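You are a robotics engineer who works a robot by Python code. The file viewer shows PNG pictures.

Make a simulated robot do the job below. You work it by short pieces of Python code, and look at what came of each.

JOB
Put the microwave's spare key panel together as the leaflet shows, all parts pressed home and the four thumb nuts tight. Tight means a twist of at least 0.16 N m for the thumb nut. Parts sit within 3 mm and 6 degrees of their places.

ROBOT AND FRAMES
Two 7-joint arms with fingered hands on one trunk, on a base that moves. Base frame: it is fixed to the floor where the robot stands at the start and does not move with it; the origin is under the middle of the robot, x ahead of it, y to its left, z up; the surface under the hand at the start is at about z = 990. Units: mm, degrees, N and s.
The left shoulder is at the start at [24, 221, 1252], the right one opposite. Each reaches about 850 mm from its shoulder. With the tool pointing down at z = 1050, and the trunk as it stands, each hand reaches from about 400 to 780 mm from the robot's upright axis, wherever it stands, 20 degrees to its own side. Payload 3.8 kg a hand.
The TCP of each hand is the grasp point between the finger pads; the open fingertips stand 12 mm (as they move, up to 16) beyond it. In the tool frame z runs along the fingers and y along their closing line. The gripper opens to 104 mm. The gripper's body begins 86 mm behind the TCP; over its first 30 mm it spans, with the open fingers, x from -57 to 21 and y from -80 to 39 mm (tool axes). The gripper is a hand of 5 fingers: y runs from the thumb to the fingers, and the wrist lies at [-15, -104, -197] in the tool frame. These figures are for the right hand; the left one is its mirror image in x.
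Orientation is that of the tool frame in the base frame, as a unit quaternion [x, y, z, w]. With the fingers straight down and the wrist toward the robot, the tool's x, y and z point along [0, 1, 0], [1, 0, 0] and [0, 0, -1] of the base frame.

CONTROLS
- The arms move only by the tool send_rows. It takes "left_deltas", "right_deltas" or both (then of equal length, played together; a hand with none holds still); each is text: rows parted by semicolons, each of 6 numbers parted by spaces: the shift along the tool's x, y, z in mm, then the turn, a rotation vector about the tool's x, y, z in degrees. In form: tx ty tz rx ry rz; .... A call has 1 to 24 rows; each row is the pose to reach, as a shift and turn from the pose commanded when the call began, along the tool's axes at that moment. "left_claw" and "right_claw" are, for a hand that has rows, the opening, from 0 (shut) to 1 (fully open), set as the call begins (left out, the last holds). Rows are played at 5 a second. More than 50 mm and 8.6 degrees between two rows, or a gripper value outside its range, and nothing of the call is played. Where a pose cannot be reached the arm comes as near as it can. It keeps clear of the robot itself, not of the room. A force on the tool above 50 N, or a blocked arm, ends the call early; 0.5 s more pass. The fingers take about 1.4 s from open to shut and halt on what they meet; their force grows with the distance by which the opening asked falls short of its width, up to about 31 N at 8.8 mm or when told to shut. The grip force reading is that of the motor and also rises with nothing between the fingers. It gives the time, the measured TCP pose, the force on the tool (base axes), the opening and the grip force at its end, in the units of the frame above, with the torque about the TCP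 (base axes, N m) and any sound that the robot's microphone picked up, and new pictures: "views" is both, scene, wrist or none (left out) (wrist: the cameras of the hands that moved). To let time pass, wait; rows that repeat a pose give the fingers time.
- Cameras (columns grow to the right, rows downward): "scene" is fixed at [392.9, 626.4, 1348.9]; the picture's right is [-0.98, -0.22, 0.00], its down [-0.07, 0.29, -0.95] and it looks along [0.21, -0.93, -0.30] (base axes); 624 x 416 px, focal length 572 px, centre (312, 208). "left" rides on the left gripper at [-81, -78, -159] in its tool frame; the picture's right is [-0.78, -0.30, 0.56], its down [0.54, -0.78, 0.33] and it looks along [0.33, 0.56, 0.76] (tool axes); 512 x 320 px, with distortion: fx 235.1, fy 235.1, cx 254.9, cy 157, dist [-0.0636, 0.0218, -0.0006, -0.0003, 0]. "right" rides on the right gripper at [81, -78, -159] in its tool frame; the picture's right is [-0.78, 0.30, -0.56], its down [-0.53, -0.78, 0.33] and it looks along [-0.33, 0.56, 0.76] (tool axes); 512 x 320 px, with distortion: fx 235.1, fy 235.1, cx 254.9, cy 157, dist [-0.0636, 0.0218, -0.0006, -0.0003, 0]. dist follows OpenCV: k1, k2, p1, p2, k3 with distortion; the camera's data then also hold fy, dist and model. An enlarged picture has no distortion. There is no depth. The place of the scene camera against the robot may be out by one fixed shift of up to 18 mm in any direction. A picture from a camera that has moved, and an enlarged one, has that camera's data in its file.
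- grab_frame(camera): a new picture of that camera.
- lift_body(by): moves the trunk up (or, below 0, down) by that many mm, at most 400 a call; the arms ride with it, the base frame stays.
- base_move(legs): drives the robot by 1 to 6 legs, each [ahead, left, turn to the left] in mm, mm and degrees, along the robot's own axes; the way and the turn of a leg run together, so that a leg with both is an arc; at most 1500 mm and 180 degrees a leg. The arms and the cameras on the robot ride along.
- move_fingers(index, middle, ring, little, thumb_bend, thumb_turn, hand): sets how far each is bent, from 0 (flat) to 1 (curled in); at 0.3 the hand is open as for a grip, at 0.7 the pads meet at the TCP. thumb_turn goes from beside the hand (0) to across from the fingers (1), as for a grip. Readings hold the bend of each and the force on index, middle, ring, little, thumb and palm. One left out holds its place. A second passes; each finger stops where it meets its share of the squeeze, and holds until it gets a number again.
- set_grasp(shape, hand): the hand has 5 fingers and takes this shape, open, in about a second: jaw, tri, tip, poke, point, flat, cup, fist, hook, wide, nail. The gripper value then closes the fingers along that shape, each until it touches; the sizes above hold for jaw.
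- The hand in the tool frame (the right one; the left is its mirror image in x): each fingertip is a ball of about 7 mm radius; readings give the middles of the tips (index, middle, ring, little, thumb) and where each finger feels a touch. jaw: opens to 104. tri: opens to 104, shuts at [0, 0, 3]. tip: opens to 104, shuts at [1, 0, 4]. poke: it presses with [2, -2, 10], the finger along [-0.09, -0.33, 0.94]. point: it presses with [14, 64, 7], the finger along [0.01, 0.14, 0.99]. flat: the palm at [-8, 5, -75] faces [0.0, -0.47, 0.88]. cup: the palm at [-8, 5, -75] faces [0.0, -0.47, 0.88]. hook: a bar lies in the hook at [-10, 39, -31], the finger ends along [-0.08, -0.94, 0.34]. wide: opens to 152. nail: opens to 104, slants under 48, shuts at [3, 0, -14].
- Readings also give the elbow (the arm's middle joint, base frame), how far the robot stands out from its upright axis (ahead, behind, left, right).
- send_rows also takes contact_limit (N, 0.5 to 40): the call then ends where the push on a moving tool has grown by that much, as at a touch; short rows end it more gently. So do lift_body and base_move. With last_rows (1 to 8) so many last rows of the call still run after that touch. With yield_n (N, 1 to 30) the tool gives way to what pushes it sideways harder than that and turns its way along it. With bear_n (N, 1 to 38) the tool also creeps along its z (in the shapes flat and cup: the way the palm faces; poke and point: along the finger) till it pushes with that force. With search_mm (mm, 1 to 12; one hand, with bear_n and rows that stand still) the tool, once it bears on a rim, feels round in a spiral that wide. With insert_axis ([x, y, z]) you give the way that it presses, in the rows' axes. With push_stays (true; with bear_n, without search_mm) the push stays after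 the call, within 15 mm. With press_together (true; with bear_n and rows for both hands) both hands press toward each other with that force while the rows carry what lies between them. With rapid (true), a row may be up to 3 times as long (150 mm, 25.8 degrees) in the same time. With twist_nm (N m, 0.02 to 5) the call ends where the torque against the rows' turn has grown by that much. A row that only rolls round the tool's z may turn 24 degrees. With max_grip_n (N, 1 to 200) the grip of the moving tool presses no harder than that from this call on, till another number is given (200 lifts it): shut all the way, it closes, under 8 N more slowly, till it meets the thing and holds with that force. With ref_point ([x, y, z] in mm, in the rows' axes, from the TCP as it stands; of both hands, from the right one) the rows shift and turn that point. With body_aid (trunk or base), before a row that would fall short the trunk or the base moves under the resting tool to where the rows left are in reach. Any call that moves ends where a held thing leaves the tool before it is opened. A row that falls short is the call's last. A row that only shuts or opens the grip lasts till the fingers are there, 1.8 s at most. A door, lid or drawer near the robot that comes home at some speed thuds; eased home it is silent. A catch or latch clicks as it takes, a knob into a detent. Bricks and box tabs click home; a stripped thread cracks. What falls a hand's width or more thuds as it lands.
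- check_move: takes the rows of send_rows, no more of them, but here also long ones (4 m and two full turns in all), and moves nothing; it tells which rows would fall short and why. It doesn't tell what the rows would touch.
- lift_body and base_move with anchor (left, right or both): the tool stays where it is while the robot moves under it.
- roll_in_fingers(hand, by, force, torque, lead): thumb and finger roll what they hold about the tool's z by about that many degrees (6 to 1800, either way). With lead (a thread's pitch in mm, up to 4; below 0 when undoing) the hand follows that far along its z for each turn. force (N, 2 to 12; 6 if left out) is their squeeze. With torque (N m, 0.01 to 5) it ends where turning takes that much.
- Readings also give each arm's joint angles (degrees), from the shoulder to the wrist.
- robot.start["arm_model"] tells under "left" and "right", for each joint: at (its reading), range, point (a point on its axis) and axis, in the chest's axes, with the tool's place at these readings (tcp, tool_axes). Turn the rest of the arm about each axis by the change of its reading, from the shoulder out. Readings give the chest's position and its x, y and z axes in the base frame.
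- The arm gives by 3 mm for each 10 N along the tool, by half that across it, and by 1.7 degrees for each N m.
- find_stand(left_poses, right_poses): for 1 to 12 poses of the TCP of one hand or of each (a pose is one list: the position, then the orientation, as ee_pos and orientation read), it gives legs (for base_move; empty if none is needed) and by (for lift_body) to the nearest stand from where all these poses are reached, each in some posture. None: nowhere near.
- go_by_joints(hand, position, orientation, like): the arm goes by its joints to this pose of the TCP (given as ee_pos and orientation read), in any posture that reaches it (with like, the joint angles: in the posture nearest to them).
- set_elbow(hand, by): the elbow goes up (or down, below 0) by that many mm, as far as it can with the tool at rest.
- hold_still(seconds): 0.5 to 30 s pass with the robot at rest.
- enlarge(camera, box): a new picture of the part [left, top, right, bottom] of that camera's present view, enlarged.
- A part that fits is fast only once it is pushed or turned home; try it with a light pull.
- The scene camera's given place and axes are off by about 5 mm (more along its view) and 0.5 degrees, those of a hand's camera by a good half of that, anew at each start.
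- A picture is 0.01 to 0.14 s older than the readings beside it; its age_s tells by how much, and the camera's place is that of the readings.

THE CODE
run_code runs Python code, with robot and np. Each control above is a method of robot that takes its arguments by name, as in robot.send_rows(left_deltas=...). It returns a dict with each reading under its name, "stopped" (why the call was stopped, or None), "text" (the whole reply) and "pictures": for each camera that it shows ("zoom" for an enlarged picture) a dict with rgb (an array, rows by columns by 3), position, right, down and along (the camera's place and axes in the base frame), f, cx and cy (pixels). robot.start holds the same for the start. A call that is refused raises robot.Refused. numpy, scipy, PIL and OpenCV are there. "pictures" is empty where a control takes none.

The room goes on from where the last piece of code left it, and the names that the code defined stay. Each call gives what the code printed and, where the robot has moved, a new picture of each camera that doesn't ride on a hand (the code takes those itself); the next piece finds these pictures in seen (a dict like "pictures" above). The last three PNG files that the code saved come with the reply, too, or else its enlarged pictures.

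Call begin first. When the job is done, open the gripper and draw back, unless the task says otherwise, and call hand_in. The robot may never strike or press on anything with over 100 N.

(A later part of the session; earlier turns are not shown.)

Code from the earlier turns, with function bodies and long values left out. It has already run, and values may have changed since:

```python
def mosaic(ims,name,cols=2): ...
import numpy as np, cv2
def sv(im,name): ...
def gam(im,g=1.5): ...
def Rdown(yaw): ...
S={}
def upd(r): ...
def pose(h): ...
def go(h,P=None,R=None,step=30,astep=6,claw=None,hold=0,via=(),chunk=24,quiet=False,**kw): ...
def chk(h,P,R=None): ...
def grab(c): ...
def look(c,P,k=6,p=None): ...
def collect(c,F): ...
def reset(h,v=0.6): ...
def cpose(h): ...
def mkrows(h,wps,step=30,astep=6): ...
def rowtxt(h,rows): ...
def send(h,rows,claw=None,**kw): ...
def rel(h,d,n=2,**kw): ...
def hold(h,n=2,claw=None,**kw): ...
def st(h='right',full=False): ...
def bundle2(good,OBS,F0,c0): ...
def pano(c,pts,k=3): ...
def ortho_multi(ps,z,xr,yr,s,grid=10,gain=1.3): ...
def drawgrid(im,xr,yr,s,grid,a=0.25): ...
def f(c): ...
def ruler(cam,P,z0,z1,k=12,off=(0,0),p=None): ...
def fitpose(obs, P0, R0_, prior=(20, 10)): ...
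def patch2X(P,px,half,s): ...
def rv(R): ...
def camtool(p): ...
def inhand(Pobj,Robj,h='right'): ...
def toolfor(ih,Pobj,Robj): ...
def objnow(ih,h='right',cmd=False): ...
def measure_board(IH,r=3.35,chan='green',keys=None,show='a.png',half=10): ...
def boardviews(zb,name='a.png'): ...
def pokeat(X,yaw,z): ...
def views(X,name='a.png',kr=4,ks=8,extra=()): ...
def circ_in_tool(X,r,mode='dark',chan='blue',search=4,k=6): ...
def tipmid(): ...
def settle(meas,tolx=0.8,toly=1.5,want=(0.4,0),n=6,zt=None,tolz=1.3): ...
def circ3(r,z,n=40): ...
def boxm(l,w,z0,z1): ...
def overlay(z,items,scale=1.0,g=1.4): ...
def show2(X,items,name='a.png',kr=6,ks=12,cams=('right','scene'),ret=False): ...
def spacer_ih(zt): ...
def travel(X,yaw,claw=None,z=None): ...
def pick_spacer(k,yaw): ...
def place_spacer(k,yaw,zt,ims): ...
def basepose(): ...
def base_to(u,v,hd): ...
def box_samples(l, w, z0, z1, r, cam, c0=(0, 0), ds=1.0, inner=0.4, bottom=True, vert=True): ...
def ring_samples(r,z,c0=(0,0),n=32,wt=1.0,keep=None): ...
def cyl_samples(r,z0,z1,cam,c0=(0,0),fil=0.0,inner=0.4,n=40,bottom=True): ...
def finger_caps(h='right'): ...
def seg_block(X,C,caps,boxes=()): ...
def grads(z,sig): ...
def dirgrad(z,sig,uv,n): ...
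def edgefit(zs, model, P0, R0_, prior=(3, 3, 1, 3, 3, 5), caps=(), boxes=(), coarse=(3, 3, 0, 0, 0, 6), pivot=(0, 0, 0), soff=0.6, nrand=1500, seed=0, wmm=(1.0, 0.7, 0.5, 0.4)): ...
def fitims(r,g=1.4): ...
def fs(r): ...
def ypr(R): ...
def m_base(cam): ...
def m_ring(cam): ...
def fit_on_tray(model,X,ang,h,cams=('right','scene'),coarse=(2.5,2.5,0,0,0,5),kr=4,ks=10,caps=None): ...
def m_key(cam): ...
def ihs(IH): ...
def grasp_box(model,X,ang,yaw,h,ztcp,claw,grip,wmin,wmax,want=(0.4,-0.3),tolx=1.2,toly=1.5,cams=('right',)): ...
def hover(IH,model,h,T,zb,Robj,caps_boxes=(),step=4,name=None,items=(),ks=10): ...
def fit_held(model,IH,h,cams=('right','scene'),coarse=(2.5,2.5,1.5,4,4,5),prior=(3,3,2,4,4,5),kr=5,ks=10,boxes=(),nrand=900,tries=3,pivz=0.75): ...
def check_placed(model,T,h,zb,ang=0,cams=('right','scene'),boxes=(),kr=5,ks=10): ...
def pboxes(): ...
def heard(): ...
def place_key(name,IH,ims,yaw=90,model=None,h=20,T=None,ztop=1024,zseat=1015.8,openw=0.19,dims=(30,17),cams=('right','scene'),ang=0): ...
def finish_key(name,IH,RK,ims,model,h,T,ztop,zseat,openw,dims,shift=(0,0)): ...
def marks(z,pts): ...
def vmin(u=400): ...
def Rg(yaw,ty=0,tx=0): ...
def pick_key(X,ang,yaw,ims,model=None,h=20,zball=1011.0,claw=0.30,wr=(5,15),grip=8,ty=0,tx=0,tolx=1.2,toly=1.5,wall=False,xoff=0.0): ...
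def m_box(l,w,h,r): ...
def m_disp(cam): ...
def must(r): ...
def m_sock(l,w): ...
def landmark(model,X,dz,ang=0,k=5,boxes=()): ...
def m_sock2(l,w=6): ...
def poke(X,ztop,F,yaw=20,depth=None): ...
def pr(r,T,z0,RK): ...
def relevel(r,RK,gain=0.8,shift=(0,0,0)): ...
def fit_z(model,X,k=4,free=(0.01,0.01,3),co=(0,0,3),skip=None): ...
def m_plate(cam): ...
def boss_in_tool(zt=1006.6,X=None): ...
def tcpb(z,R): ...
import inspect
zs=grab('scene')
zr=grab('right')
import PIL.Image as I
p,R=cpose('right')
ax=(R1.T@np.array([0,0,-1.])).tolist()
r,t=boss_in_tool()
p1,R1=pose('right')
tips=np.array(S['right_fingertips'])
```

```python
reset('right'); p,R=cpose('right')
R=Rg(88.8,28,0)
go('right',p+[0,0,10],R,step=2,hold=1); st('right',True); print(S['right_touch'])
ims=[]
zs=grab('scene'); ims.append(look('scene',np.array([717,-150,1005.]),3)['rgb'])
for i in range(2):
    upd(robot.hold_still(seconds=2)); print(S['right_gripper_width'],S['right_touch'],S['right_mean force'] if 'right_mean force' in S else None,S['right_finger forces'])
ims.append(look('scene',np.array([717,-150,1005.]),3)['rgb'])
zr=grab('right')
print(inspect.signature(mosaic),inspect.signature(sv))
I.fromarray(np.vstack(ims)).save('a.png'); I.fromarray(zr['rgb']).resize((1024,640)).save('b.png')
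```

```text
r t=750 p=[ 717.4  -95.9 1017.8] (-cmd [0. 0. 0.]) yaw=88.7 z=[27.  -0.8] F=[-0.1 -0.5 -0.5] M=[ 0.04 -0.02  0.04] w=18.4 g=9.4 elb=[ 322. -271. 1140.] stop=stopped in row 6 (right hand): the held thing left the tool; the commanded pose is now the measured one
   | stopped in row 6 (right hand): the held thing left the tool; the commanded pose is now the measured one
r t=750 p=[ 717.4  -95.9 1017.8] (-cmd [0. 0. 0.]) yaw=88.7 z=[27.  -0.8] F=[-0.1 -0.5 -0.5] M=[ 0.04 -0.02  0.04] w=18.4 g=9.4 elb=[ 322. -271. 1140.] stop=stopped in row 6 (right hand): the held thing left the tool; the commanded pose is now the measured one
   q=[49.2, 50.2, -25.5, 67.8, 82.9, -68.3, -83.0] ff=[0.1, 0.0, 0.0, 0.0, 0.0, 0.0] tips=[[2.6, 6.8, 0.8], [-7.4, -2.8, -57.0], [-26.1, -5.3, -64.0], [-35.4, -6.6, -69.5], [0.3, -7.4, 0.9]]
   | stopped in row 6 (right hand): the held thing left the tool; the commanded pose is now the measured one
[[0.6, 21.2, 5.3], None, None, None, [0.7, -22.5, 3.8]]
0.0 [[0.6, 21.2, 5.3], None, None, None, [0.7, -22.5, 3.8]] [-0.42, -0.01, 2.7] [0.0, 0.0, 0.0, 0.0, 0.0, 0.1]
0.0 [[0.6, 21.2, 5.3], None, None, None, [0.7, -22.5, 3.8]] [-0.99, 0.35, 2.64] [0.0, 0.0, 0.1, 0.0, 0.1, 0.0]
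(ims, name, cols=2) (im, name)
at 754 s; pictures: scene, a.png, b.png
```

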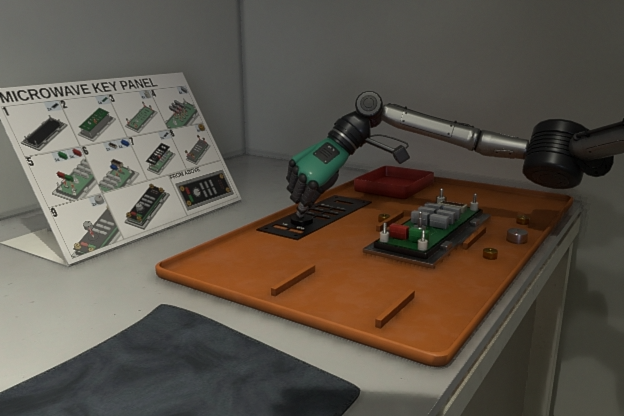

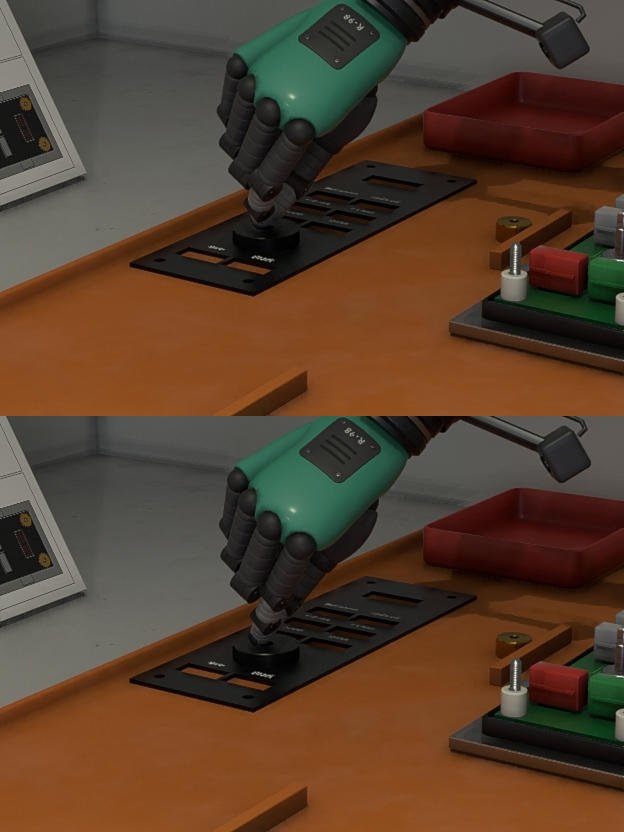

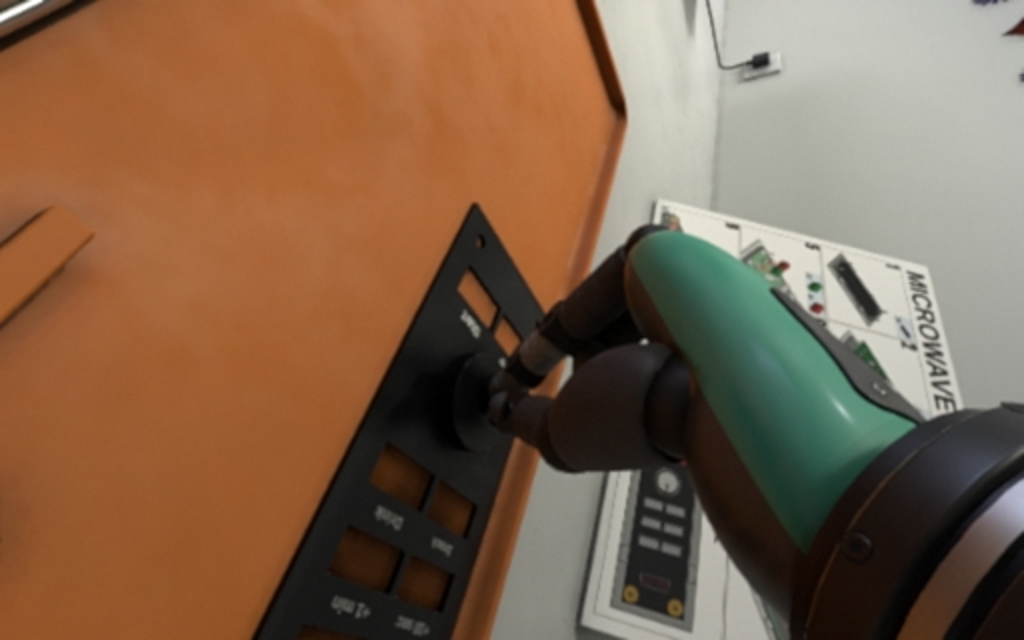

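```python
reset('right'); p,R=cpose('right')
go('right',p+[0,0,50],Rg(88.8,28,0),step=10,hold=1)
upd(robot.set_grasp(shape='nail',hand='right')); reset('right')
for c in [0.6,0.5,0.46,0.44,0.40,0.3,0.2,0.1,0.0]:
    hold('right',5,claw=c,max_grip_n=7)
    print(c,S['right_gripper_width'],S['right_fingertips'],S['right_bend'])
    if c in (0.46,0.2):
        p1,R1=pose('right'); grab('scene'); ims.append(look('scene',p1,6)['rgb']); grab('right'); ims.append(cv2.resize(look('right',p1,3)['rgb'],(624,416)))
mosaic(ims[-4:],'a.png')
```

```text
r t=755 p=[ 717.3  -96.5 1067.8] (-cmd [ 0.2 -0.9 -1.1]) yaw=88.7 z=[27.  -0.8] F=[ 0.2 -0.7  0.3] M=[0.02 0.03 0.02] w=0.0 g=14.3 elb=[ 327. -270. 1157.] stop=None
0.6 62.3 [[-0.2, 37.8, -2.3], [-8.7, -3.6, -46.4], [-25.3, -7.5, -56.6], [-36.1, -7.6, -61.5], [0.7, -38.1, -4.6]] [0.49, 0.93, 0.95, 0.96, 0.38, 1.0]
0.5 51.7 [[-0.2, 32.6, -11.2], [-8.7, -3.6, -46.4], [-24.6, -7.2, -57.3], [-36.4, -9.8, -62.6], [-0.2, -33.9, -11.7]] [0.57, 0.93, 0.96, 0.97, 0.38, 1.0]
0.46 46.9 [[1.1, 29.7, -14.2], [-9.0, -3.8, -47.2], [-24.7, -6.7, -56.1], [-35.0, -7.7, -62.1], [0.6, -32.0, -13.2]] [0.61, 0.93, 0.95, 0.96, 0.39, 1.0]
0.44 44.0 [[1.1, 29.7, -14.2], [-9.0, -3.8, -47.2], [-24.7, -6.7, -56.1], [-35.0, -7.7, -62.1], [1.1, -31.4, -13.5]] [0.61, 0.93, 0.95, 0.96, 0.4, 1.0]
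0.4 42.4 [[0.9, 28.0, -14.0], [-9.0, -3.8, -47.2], [-24.4, -7.7, -54.6], [-37.4, -9.2, -62.8], [0.7, -29.1, -15.0]] [0.63, 0.93, 0.95, 0.96, 0.42, 1.0]
0.3 31.6 [[1.8, 23.0, -14.4], [-9.0, -3.8, -47.2], [-24.4, -7.7, -54.6], [-35.5, -7.0, -62.4], [2.1, -23.8, -15.2]] [0.7, 0.93, 0.95, 0.96, 0.5, 1.0]
0.2 20.4 [[3.2, 16.6, -13.3], [-9.0, -3.8, -47.2], [-24.4, -7.7, -54.6], [-35.5, -7.0, -62.4], [2.9, -18.8, -14.6]] [0.72, 0.93, 0.95, 0.96, 0.5, 1.0]
0.1 10.7 [[2.8, 12.8, -13.0], [-9.0, -3.8, -47.2], [-24.4, -7.7, -54.6], [-36.1, -8.5, -60.9], [2.7, -13.3, -14.9]] [0.74, 0.93, 0.95, 0.96, 0.5, 1.0]
0.0 0.1 [[4.6, 3.0, -13.9], [-7.4, -3.7, -55.8], [-25.2, -7.6, -62.6], [-35.4, -6.8, -68.9], [3.1, -6.4, -14.6]] [0.77, 0.99, 1.0, 1.0, 0.5, 1.0]
at 770 s; pictures: scene, a.png
```

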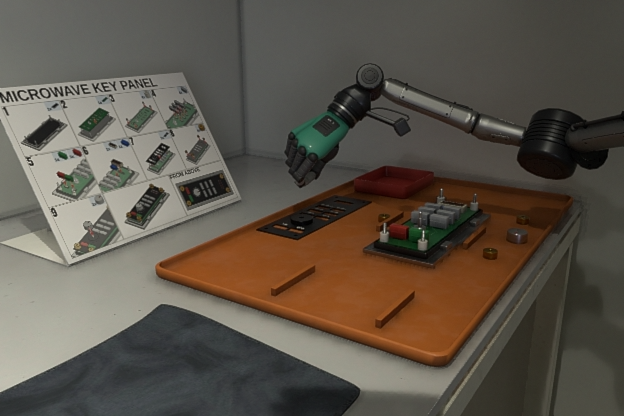

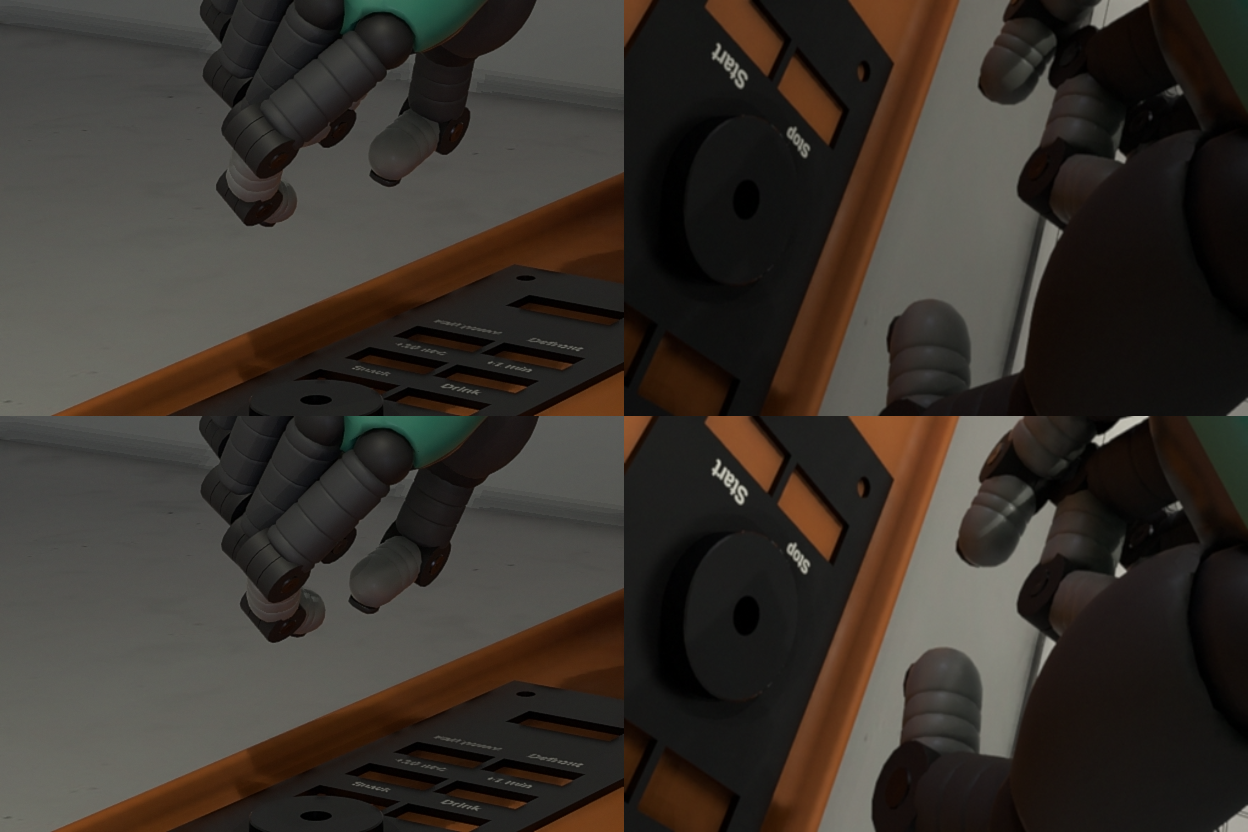

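```python
upd(robot.set_grasp(shape='tip',hand='right')); reset('right')
hold('right',3,claw=0.44)
p,R=cpose('right'); go('right',[p[0],p[1],1110],None,step=20,quiet=True)
go('right',[620,-20,1120],Rg(32,0,0),step=30,astep=7,hold=2)
ims=[]
def side(k=6,dz=0):
    p1,R1=pose('right'); grab('scene'); z=look('scene',p1+[0,0,12+dz],k); im=np.ascontiguousarray(gam(z['rgb'],0.6) if True else z['rgb'])
    return im
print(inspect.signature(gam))
ims.append(side())
for ib,tb in [(0.6,0.45),(0.7,0.35),(0.76,0.33),(0.82,0.3),(0.4,0.75)]:
    r=upd(robot.move_fingers(hand='right',index=ib,thumb_bend=tb)); upd(robot.hold_still(seconds=0.5))
    print(ib,tb,S['right_fingertips'][0],S['right_fingertips'][4],S['right_bend'],S['right_gripper_width'])
    ims.append(side())
mosaic(ims,'a.png')
```

```text
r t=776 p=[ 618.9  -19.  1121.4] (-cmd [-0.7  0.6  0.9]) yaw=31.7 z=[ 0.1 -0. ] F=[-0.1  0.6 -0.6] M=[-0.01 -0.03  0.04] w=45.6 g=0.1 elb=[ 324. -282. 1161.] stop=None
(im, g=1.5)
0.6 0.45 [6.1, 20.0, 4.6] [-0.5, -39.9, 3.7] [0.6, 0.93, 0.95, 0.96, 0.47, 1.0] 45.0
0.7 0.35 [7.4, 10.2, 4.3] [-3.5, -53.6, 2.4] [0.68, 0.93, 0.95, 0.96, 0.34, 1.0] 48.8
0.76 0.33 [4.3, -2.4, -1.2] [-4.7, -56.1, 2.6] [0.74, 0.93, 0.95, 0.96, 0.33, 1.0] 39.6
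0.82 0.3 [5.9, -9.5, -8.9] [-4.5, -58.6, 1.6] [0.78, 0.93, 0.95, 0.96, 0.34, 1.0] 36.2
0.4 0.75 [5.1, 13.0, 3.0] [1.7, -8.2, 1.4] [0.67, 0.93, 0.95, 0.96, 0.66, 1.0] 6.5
at 785 s; pictures: scene, a.png
```

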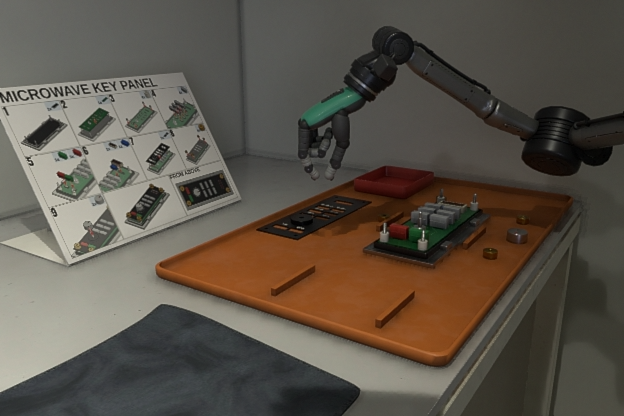

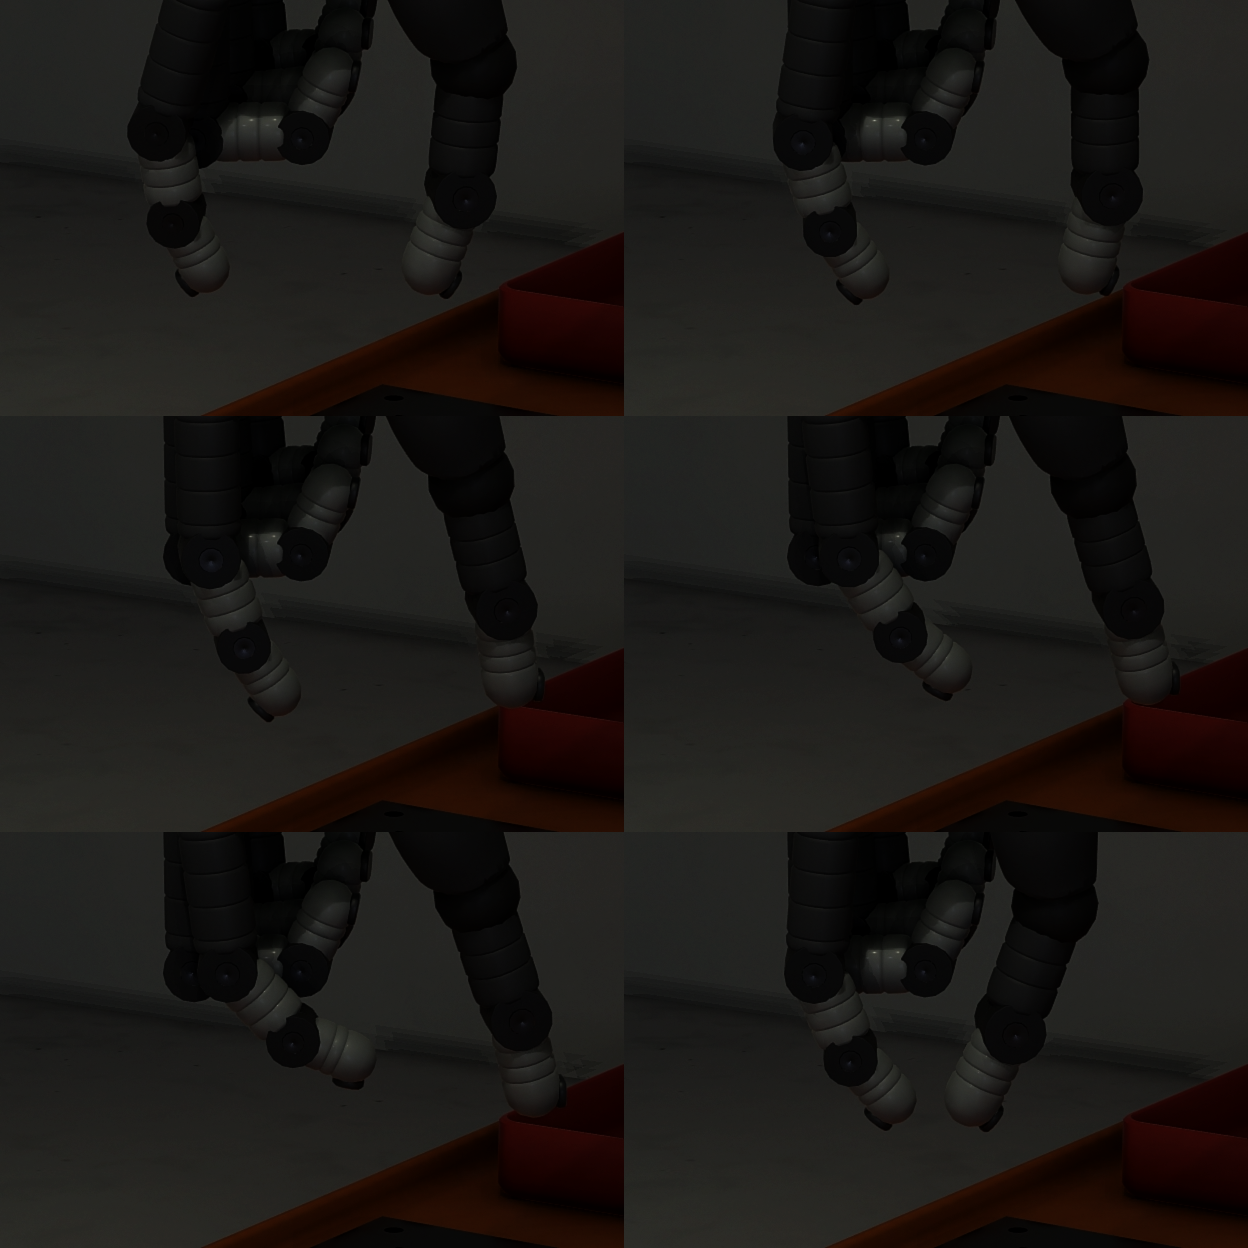

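```python
upd(robot.set_grasp(shape='nail',hand='right')); reset('right')
hold('right',4,claw=0.47,max_grip_n=6)
RP=Rg(88.8,28,0)
go('right',[718,-96,1090],RP,step=30,astep=7,hold=1)
mid=np.array([0.8,-1.0,-13.6])
def over(X,R,mid,dz): return np.array([X[0],X[1],X[2]+dz])-R@mid
go('right',over([718.5,-97,1006.6],RP,mid,20),RP,step=15,hold=2)
r,t=boss_in_tool(); print(r['P'],t); BOSS=r['P'][:2].copy()
def ballrel(Pb):
    p1,R1=pose('right'); tips=np.array(S['right_fingertips']); a=p1+R1@tips[0]-Pb; b=p1+R1@tips[4]-Pb
    print('idx',a,'th',b); return a,b
ballrel(r['P'])
go('right',over([*BOSS,1006.6],RP,mid,6),RP,step=5,hold=2)
r,t=boss_in_tool(); print(r['P'],t); ballrel(r['P'])
```

```text
r t=791 p=[ 718.1  -96.1 1089.3] (-cmd [ 0.1 -0.  -0.4]) yaw=89.0 z=[26.7 -0.2] F=[ 0.  -0.3 -0.6] M=[ 0.   -0.01  0.  ] w=48.9 g=0.1 elb=[ 332. -272. 1166.] stop=None
r t=792 p=[ 726.5  -94.4 1016.5] (-cmd [0.6 1.2 1. ]) yaw=89.0 z=[26.9 -0.5] F=[ 0.2  0.5 -0.3] M=[-0.02  0.02  0.04] w=48.9 g=0.1 elb=[ 326. -262. 1140.] stop=None
[ 717.75  -97.78 1006.66] [12.27 -3.53  4.62]
idx [ 2.32 34.1  20.97] th [  1.59 -28.09  20.88]
r t=794 p=[ 724.7  -96.2 1000.7] (-cmd [-0.1  0.6 -0.2]) yaw=89.0 z=[26.9 -0.5] F=[ 0.2 -0.5 -0.4] M=[ 0.03  0.01 -0.01] w=48.9 g=0.0 elb=[ 324. -261. 1136.] stop=None
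[ 718.27  -97.05 1006.23] [ 3.03 -1.02 -7.88]
idx [ 0.   31.63  5.59] th [ -0.73 -30.57   5.5 ]
at 794 s; pictures: scene, 1712_zoom.png, 1715_zoom.png
```

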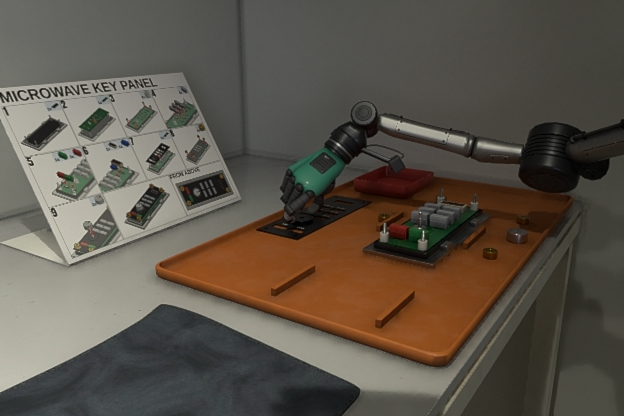

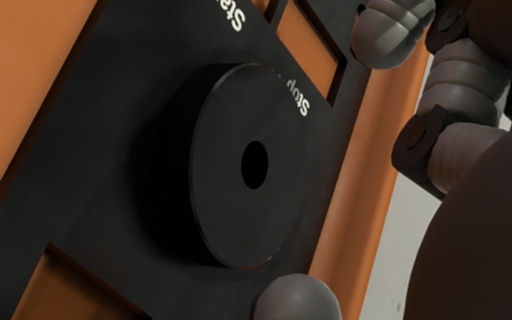

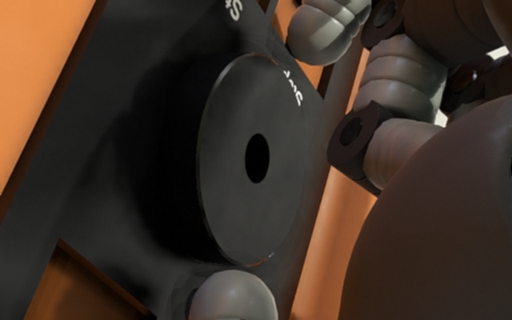

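```python
p,R=cpose('right')
go('right',p+[0.3,-0.4,-10],None,step=0.8,contact_limit=3)
st('right',True); print(S['right_touch'])
r,t=boss_in_tool(); print(r['P'],t); ballrel(r['P'])
p1,R1=pose('right')
ax=(R1.T@np.array([0,0,-1.])).tolist()
hold('right',6,claw=0.0,max_grip_n=7,bear_n=3,insert_axis=ax); st('right',True); print(S['right_touch'], S['stopped'])
r,t=boss_in_tool(); print(r['P'],t); ballrel(r['P'])
```

```text
r t=796 p=[725.5 -97.1 995.3] (-cmd [ 0.5 -0.2  0. ]) yaw=89.0 z=[26.9 -0.4] F=[-0.1 -1.3  1.2] M=[-0.   -0.05  0.04] w=48.9 g=0.1 elb=[ 322. -263. 1134.] stop=stopped in row 11 (right hand): the force on the tool changed by as much as was asked; the commanded pose now lies on the row's line, as far along as the tool got
   | stopped in row 11 (right hand): the force on the tool changed by as much as was asked; the commanded pose now lies on the row's line, as far along as the tool got
r t=796 p=[725.5 -97.1 995.3] (-cmd [ 0.5 -0.2  0. ]) yaw=89.0 z=[26.9 -0.4] F=[-0.1 -1.3  1.2] M=[-0.   -0.05  0.04] w=48.9 g=0.1 elb=[ 322. -263. 1134.] stop=stopped in row 11 (right hand): the force on the tool changed by as much as was asked; the commanded pose now lies on the row's line, as far along as the tool got
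   q=[48.9, 47.6, -24.9, 63.0, 82.2, -67.2, -87.0] ff=[1.6, 0.1, 0.1, 0.0, 0.1, 0.0] tips=[[1.5, 32.4, -13.3], [-9.0, -4.1, -46.9], [-25.4, -8.0, -54.8], [-36.7, -8.1, -63.2], [0.6, -31.6, -12.8]]
   | stopped in row 11 (right hand): the force on the tool changed by as much as was asked; the commanded pose now lies on the row's line, as far along as the tool got
[[4.3, 28.7, -5.5], None, None, None, None]
[ 717.65  -98.01 1007.04] [  1.37  -1.   -14.03]
idx [ 0.82 33.39 -0.66] th [  0.71 -30.62  -0.76]
r t=799 p=[725.6 -97.4 994.2] (-cmd [ 0.6 -0.5  0.9]) yaw=88.7 z=[27.  -0.6] F=[0.4 0.1 2.9] M=[0.01 0.03 0.  ] w=37.2 g=8.0 elb=[ 321. -265. 1134.] stop=None
   q=[48.8, 47.5, -24.8, 63.0, 82.2, -67.1, -87.0] ff=[7.2, 0.0, 0.0, 0.0, 6.3, 0.1] tips=[[1.9, 24.8, -13.9], [-9.2, -1.8, -59.6], [-25.7, -4.8, -65.3], [-36.9, -5.3, -71.4], [0.8, -27.4, -15.0]]
[[2.1, 20.5, -12.2], None, None, None, [0.7, -22.0, -13.3]] None
[ 719.17  -96.97 1006.63] [ -0.19   0.31 -13.98]
idx [-1.26 24.52 -1.04] th [ -1.98 -27.67   0.42]
at 799 s; pictures: scene, 1719_zoom.png, 1722_zoom.png
```

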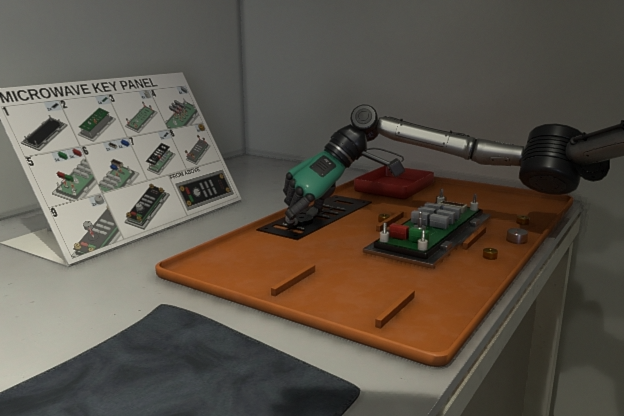

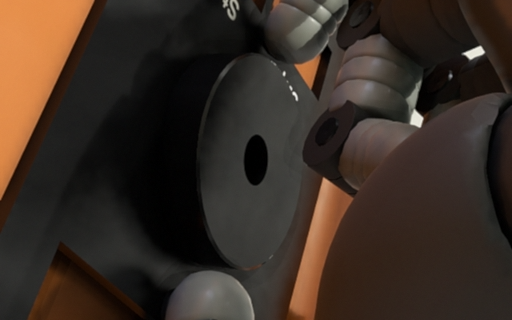

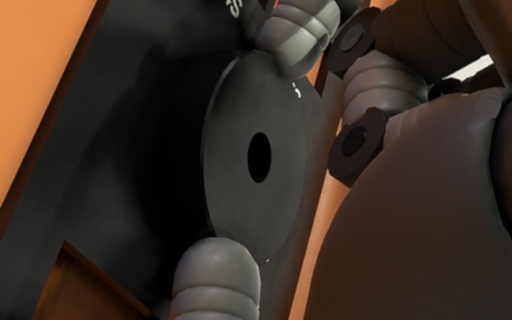

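```python
reset('right'); p,R=cpose('right')
def sideview(X=[717,-150,1005.],k=3):
    grab('scene'); return gam(look('scene',np.array(X,float),k)['rgb'],1.4)
ims=[sideview()]
go('right',p+[0,0,6],RP,step=2,hold=1); st('right',True); print(S['right_touch'])
ims.append(sideview())
if not S['stopped']:
    upd(robot.hold_still(seconds=2)); print(S['right_gripper_width'],S['right_touch'],S['right_mean force'],S['right_finger forces'],S['stopped'])
    ims.append(sideview())
mosaic(ims,'a.png')
```

```text
r t=800 p=[723.6 -98.4 998.6] (-cmd [-1.  -0.5 -0.8]) yaw=88.9 z=[27.  -0.6] F=[ 0.7  0.2 -1. ] M=[-0.01 -0.04  0.01] w=37.2 g=2.9 elb=[ 321. -265. 1133.] stop=None
r t=800 p=[723.6 -98.4 998.6] (-cmd [-1.  -0.5 -0.8]) yaw=88.9 z=[27.  -0.6] F=[ 0.7  0.2 -1. ] M=[-0.01 -0.04  0.01] w=37.2 g=2.9 elb=[ 321. -265. 1133.] stop=None
   q=[48.9, 47.9, -24.8, 63.7, 82.1, -67.5, -86.5] ff=[2.5, 0.0, 0.0, 0.0, 2.3, 0.0] tips=[[2.5, 25.9, -13.4], [-8.8, -2.7, -55.5], [-24.6, -6.3, -63.0], [-35.2, -6.3, -68.1], [1.4, -27.7, -15.0]]
[[1.2, 21.1, -12.9], None, None, None, [1.8, -20.9, -12.4]]
37.1 [[1.3, 21.4, -13.4], None, None, None, [2.2, -20.8, -12.7]] [0.09, -0.09, -0.56] [2.6, 0.0, 0.1, 0.0, 2.2, 0.0] None
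at 802 s; pictures: scene, a.png
```

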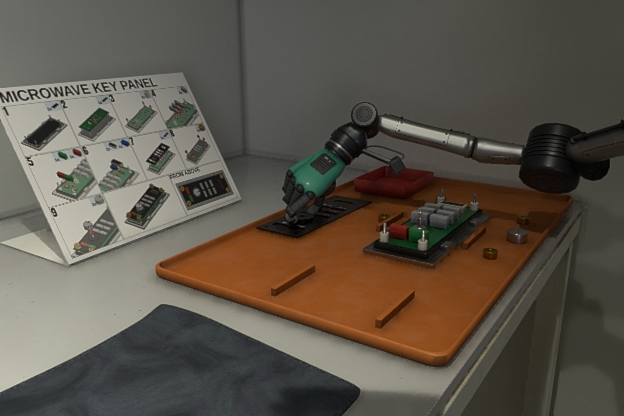

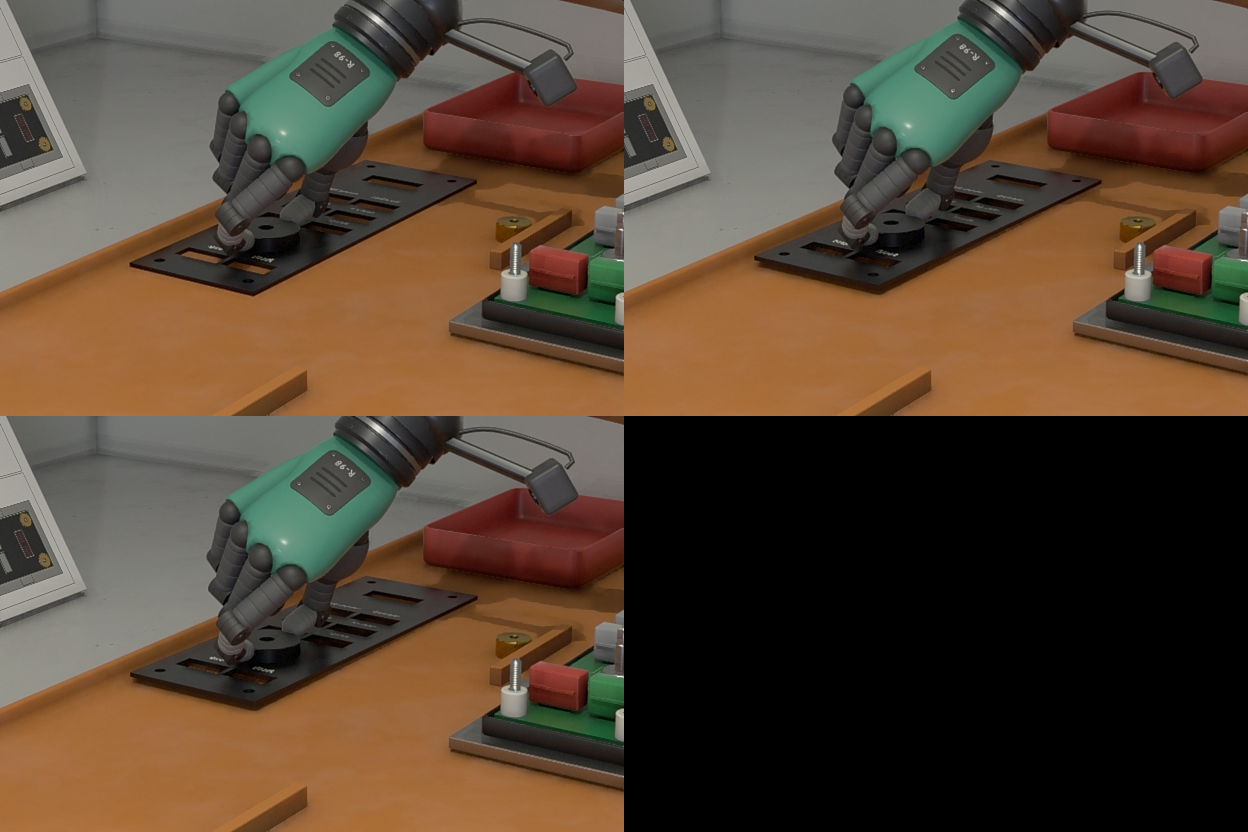

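```python
p,R=cpose('right')
ims=[]
go('right',p+[0,0,8],RP,step=2,hold=1); st('right',True); print(S['right_touch'])
ims.append(sideview())
if not S['stopped']:
    upd(robot.hold_still(seconds=2)); print(S['right_gripper_width'],S['right_touch'],S['right_mean force'],S['right_finger forces'],S['stopped'])
    ims.append(sideview())
mosaic(ims,'a.png')
```

```text
r t=803 p=[ 724.7  -97.6 1004.4] (-cmd [0. 0. 0.]) yaw=88.9 z=[27.  -0.6] F=[ 0.8 -0.4 -0.1] M=[-0.03  0.01 -0.05] w=25.3 g=0.1 elb=[ 325. -261. 1136.] stop=stopped in row 5 (right hand): the held thing left the tool; the commanded pose is now the measured one
   | stopped in row 5 (right hand): the held thing left the tool; the commanded pose is now the measured one
r t=803 p=[ 724.7  -97.6 1004.4] (-cmd [0. 0. 0.]) yaw=88.9 z=[27.  -0.6] F=[ 0.8 -0.4 -0.1] M=[-0.03  0.01 -0.05] w=25.3 g=0.1 elb=[ 325. -261. 1136.] stop=stopped in row 5 (right hand): the held thing left the tool; the commanded pose is now the measured one
   q=[49.7, 47.9, -24.8, 63.7, 82.0, -68.1, -86.1] ff=[0.0, 0.0, 0.0, 0.0, 0.0, 0.0] tips=[[3.2, 17.9, -14.0], [-9.2, -4.1, -47.2], [-25.4, -6.4, -54.3], [-36.7, -7.7, -61.7], [1.3, -21.1, -15.4]]
   | stopped in row 5 (right hand): the held thing left the tool; the commanded pose is now the measured one
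[[1.3, 21.4, -13.4], None, None, None, [2.2, -20.8, -12.7]]
at 803 s; pictures: scene, a.png
```

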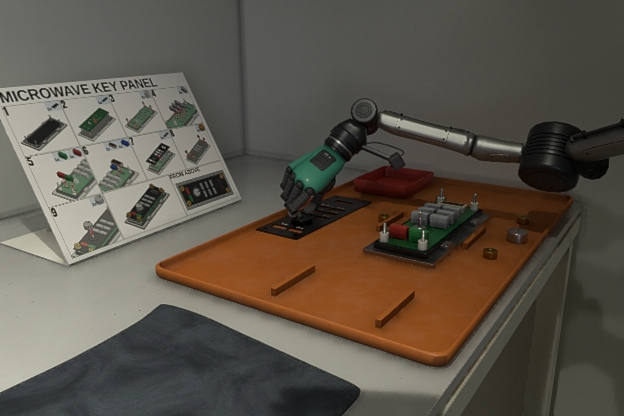

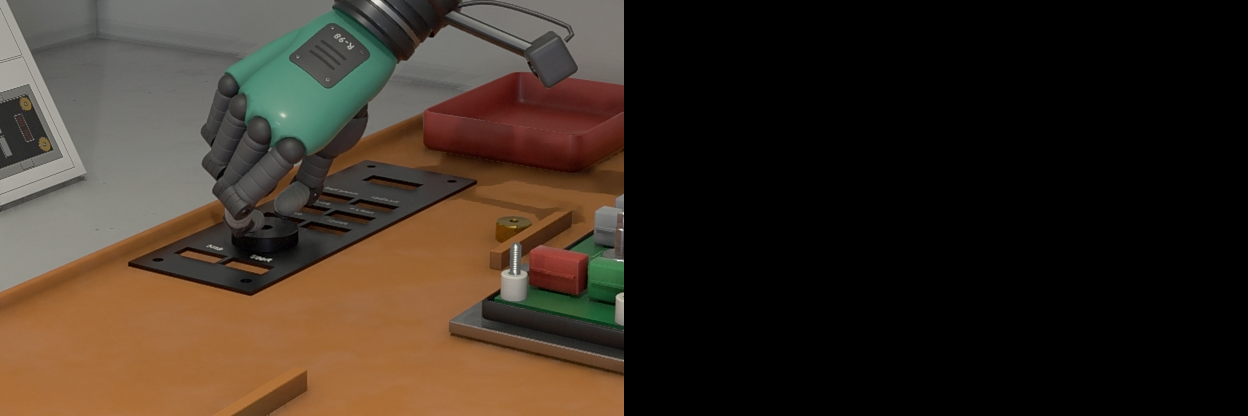

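```python
reset('right'); p,R=cpose('right')
go('right',p+[0,0,45],RP,step=10,hold=1)
for X in [(716,-152),(690,-150),(660,-150),(660,-20),(645,-20),(630,-20),(490,-173),(490,-117)]:
    for z in [989,1070] if X[0]>500 else [1022,1070]:
        print(X,z,end=': '); 
        o=chk('right',[X[0],X[1],z],Rdown(89))
```

```text
r t=806 p=[ 724.1  -97.8 1050.9] (-cmd [-0.3 -0.1  0.7]) yaw=88.9 z=[27.  -0.6] F=[ 0.2  0.8 -0.7] M=[-0.04 -0.   -0.06] w=0.1 g=7.1 elb=[ 330. -262. 1152.] stop=None
(716, -152) 989: (716, -152) 1070: (690, -150) 989: (690, -150) 1070: (660, -150) 989: (660, -150) 1070: (660, -20) 989: (660, -20) 1070: (645, -20) 989: (645, -20) 1070: (630, -20) 989: (630, -20) 1070: (490, -173) 1022: (490, -173) 1070: (490, -117) 1022: (490, -117) 1070:
at 806 s; pictures: scene
```

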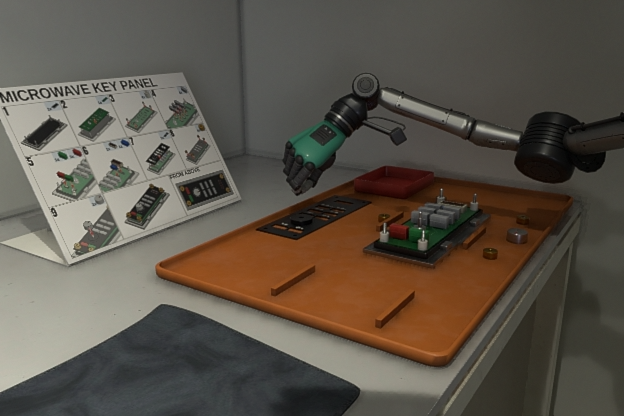

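```python
for X in [(716,-152),(690,-150),(660,-150),(660,-20),(645,-20),(630,-20),(490,-173),(490,-117)]:
    for z in [989,1070] if X[0]>500 else [1022,1070]:
        print(X,z,str(chk('right',[X[0],X[1],z],Rdown(89)))[:260])
```

```text
(716, -152) 989 right hand would fall short: row 2 (row 2: the arm is stretched; short by 25.0 mm and 8.0 degrees; the last pose is in reach with the trunk moved by -150.0 mm; with body_aid the robot looks for a place from which the rows are in reach)
right fingertips at the 
(716, -152) 1070 right hand would fall short: row 2 (row 2: the arm is stretched; short by 14.0 mm and 7.0 degrees; no clear posture reaches the last pose from here; it does with the base 100.0 mm ahead and 0.0 to the left; it does with the tool turned by [-11.0, -28.0, 0.0] d
(690, -150) 989 every row is in reach
right fingertips at the last pose, as now bent (base frame): [[589.0, -379.0, 1004.0], [599.0, -390.0, 1046.0], [614.0, -398.0, 1053.0], [624.0, -404.0, 1059.0], [588.0, -389.0, 1005.0]]
(690, -150) 1070 every row is in reach
right fingertips at the last pose, as now bent (base frame): [[589.0, -379.0, 1085.0], [599.0, -391.0, 1128.0], [614.0, -399.0, 1134.0], [624.0, -404.0, 1140.0], [588.0, -389.0, 1086.0]]
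(660, -150) 989 every row is in reach
right fingertips at the last pose, as now bent (base frame): [[561.0, -368.0, 1004.0], [571.0, -380.0, 1047.0], [586.0, -388.0, 1053.0], [596.0, -393.0, 1059.0], [560.0, -379.0, 1005.0]]
(660, -150) 1070 every row is in reach
right fingertips at the last pose, as now bent (base frame): [[561.0, -368.0, 1085.0], [571.0, -380.0, 1128.0], [586.0, -388.0, 1135.0], [596.0, -393.0, 1140.0], [560.0, -379.0, 1086.0]]
(660, -20) 989 every row is in reach
right fingertips at the last pose, as now bent (base frame): [[607.0, -247.0, 1004.0], [617.0, -258.0, 1047.0], [632.0, -266.0, 1054.0], [642.0, -271.0, 1060.0], [607.0, -257.0, 1005.0]]
(660, -20) 1070 every row is in reach
right fingertips at the last pose, as now bent (base frame): [[608.0, -247.0, 1085.0], [617.0, -258.0, 1128.0], [632.0, -267.0, 1135.0], [642.0, -272.0, 1141.0], [607.0, -257.0, 1086.0]]
(645, -20) 989 every row is in reach
right fingertips at the last pose, as now bent (base frame): [[593.0, -241.0, 1004.0], [603.0, -253.0, 1047.0], [618.0, -261.0, 1054.0], [628.0, -266.0, 1060.0], [593.0, -252.0, 1005.0]]
(645, -20) 1070 every row is in reach
right fingertips at the last pose, as now bent (base frame): [[593.0, -242.0, 1085.0], [603.0, -253.0, 1128.0], [618.0, -261.0, 1135.0], [628.0, -266.0, 1141.0], [593.0, -252.0, 1086.0]]
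(630, -20) 989 every row is in reach
right fingertips at the last pose, as now bent (base frame): [[579.0, -236.0, 1004.0], [589.0, -247.0, 1047.0], [604.0, -256.0, 1054.0], [614.0, -261.0, 1060.0], [578.0, -246.0, 1005.0]]
(630, -20) 1070 every row is in reach
right fingertips at the last pose, as now bent (base frame): [[579.0, -236.0, 1085.0], [589.0, -248.0, 1128.0], [604.0, -256.0, 1135.0], [614.0, -261.0, 1141.0], [579.0, -247.0, 1086.0]]
(490, -173) 1022 every row is in reach
right fingertips at the last pose, as now bent (base frame): [[394.0, -329.0, 1037.0], [404.0, -341.0, 1080.0], [419.0, -349.0, 1087.0], [429.0, -354.0, 1093.0], [393.0, -340.0, 1038.0]]
(490, -173) 1070 every row is in reach
right fingertips at the last pose, as now bent (base frame): [[394.0, -330.0, 1085.0], [404.0, -341.0, 1128.0], [419.0, -349.0, 1135.0], [429.0, -354.0, 1141.0], [393.0, -340.0, 1086.0]]
(490, -117) 1022 every row is in reach
right fingertips at the last pose, as now bent (base frame): [[414.0, -277.0, 1037.0], [424.0, -288.0, 1080.0], [439.0, -297.0, 1087.0], [448.0, -302.0, 1093.0], [413.0, -287.0, 1038.0]]
(490, -117) 1070 every row is in reach
right fingertips at the last pose, as now bent (base frame): [[414.0, -277.0, 1085.0], [424.0, -289.0, 1128.0], [439.0, -297.0, 1135.0], [448.0, -302.0, 1141.0], [413.0, -288.0, 1086.0]]
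at 806 s; pictures: scene
```

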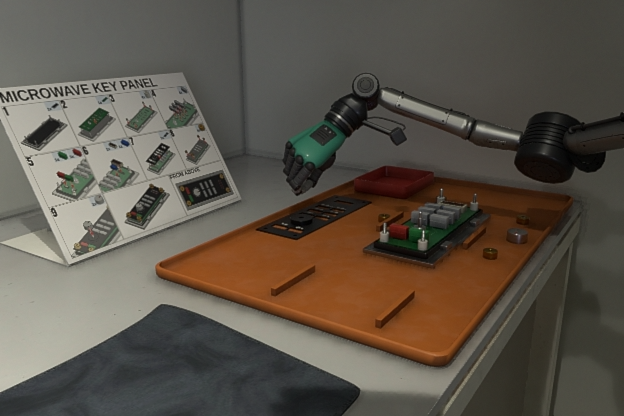

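```python
hold('right',3,claw=0.48,max_grip_n=6)
go('right',over([*BOSS,1006.6],RP,mid,20),RP,step=15,hold=1,quiet=True)
r,t=boss_in_tool(); print(r['P'],t); BOSS=r['P'][:2].copy()
go('right',over([*BOSS,1006.6],RP,mid,6),RP,step=5,hold=1,quiet=True)
r,t=boss_in_tool(); a,b=ballrel(r['P'])
e=(a+b)/2
p,R=cpose('right'); go('right',p+[-0.6*e[0],-0.6*e[1],-10],None,step=0.8,contact_limit=3); print(S['right_touch'])
r,t=boss_in_tool(); a,b=ballrel(r['P'])
assert max(a[2],b[2])<1.5
p1,R1=pose('right'); ax=(R1.T@np.array([0,0,-1.])).tolist()
hold('right',6,claw=0.0,max_grip_n=6,bear_n=1.5,insert_axis=ax); st('right',True); print(S['right_touch'], S['stopped'])
reset('right'); p,R=cpose('right')
if 34<S['right_gripper_width']<42:
    go('right',p+[-8,15,0],RP,step=4,hold=1,contact_limit=6); st('right',True)
mosaic([sideview()],'a.png')
```

```text
[ 717.59  -98.82 1006.43] [10.3  -2.62  3.55]
idx [-1.51 29.55  6.32] th [ -1.62 -33.66   6.27]
r t=812 p=[725.  -96.5 995. ] (-cmd [-0.1  0.9  0.1]) yaw=88.8 z=[26.9 -0.5] F=[0.3 0.7 2.2] M=[ 0.04 -0.03  0.01] w=49.7 g=0.0 elb=[ 324. -261. 1134.] stop=stopped in row 10 (right hand): the force on the tool changed by as much as was asked; the commanded pose now lies on the row's line, as far along as the tool got
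   | stopped in row 10 (right hand): the force on the tool changed by as much as was asked; the commanded pose now lies on the row's line, as far along as the tool got
[[4.1, 29.1, -5.3], None, None, None, None]
idx [ 0.36 31.39 -0.36] th [ -0.94 -31.5   -0.93]
r t=814 p=[725.  -97.1 994.6] (-cmd [-0.1  0.2  0.6]) yaw=88.8 z=[26.9 -0.5] F=[ 0.4 -0.3  2. ] M=[0.02 0.02 0.03] w=36.8 g=5.6 elb=[ 324. -261. 1134.] stop=None
   q=[48.7, 47.1, -24.0, 62.9, 81.5, -67.6, -87.2] ff=[5.9, 0.0, 0.0, 0.1, 5.4, 0.0] tips=[[1.7, 25.5, -13.7], [-7.6, -2.0, -58.6], [-24.9, -5.5, -65.5], [-37.6, -4.7, -69.8], [1.5, -27.0, -15.3]]
[[1.9, 21.0, -12.6], None, None, None, [0.9, -21.2, -14.7]] None
r t=815 p=[717.9 -81.  994.9] (-cmd [0.8 1.1 0.3]) yaw=88.8 z=[26.7 -0.4] F=[ 1.2 -0.7  2.1] M=[0.02 0.02 0.03] w=36.3 g=6.1 elb=[ 320. -261. 1127.] stop=None
r t=815 p=[717.9 -81.  994.9] (-cmd [0.8 1.1 0.3]) yaw=88.8 z=[26.7 -0.4] F=[ 1.2 -0.7  2.1] M=[0.02 0.02 0.03] w=36.3 g=6.1 elb=[ 320. -261. 1127.] stop=None
   q=[46.9, 47.3, -24.1, 67.0, 80.6, -66.6, -83.5] ff=[5.9, 0.1, 0.0, 0.0, 6.2, 0.1] tips=[[1.7, 25.5, -13.7], [-7.6, -2.0, -58.6], [-25.2, -3.5, -64.5], [-36.9, -5.4, -71.1], [1.5, -27.0, -15.3]]
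at 815 s; pictures: scene, a.png
```

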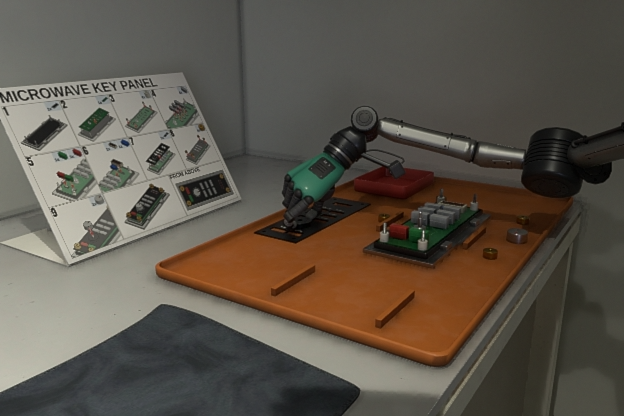

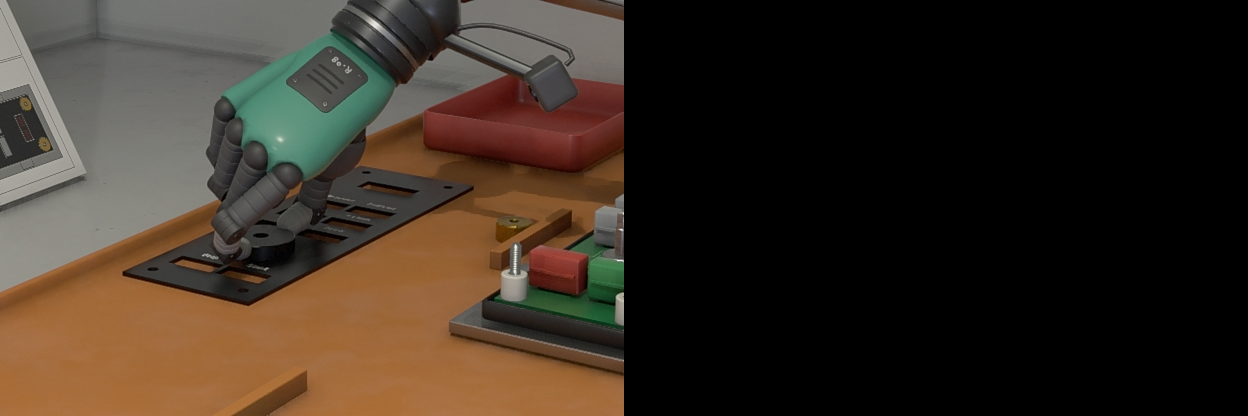

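```python
p,R=cpose('right')
must(go('right',[690,-25,p[2]],RP,step=5,hold=0,contact_limit=6))
mosaic([sideview([680,-60,1005],2.5)],'a.png')
must(go('right',[660,30,p[2]],RP,step=5,hold=1,contact_limit=6)); st('right',True)
hold('right',3,claw=0.5)
p,R=cpose('right'); go('right',p+[0,0,60],RP,step=10,hold=1)
go('right',[660,-10,1090],Rdown(85),step=20,hold=2)
z1=grab('right'); zs=grab('scene')
sv(gam(ortho_multi([z1],997.4,(580,730),(-180,130),4,grid=10),1.5),'b.png')
mosaic([sideview([650,-20,1005],2.5)],'a.png')
```

```text
r t=818 p=[690.2 -23.9 994.9] (-cmd [0.1 0.6 0.1]) yaw=88.8 z=[26.8 -0.5] F=[ 0.8 -1.4  1.9] M=[0.04 0.01 0.01] w=36.9 g=5.4 elb=[ 313. -261. 1115.] stop=None
r t=821 p=[659.2  30.8 994.7] (-cmd [-0.5  0.5  0.1]) yaw=88.8 z=[26.8 -0.4] F=[ 1.1 -1.5  1.3] M=[0.02 0.03 0.01] w=37.1 g=6.2 elb=[ 309. -250. 1105.] stop=None
r t=821 p=[659.2  30.8 994.7] (-cmd [-0.5  0.5  0.1]) yaw=88.8 z=[26.8 -0.4] F=[ 1.1 -1.5  1.3] M=[0.02 0.03 0.01] w=37.1 g=6.2 elb=[ 309. -250. 1105.] stop=None
   q=[42.3, 44.2, -29.0, 86.3, 69.0, -62.6, -61.9] ff=[6.1, 0.0, 0.0, 0.0, 6.0, 0.0] tips=[[1.7, 25.5, -13.7], [-7.6, -2.0, -58.6], [-25.2, -3.5, -64.5], [-36.9, -5.4, -71.1], [0.7, -27.6, -14.6]]
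r t=825 p=[ 660.5   29.2 1054.6] (-cmd [ 0.6 -0.8 -0. ]) yaw=88.6 z=[26.9 -0.6] F=[ 0.1 -0.6  0.2] M=[-0.02 -0.02  0.02] w=51.2 g=0.1 elb=[ 324. -249. 1126.] stop=None
r t=827 p=[ 660.2   -9.6 1091.9] (-cmd [0.2 0.3 1.4]) yaw=84.7 z=[-0.1  0.2] F=[ 0.8 -0.6  0.2] M=[-0.01  0.03  0.02] w=51.2 g=0.1 elb=[ 365. -200. 1180.] stop=None
at 827 s; pictures: scene, b.png, a.png
```

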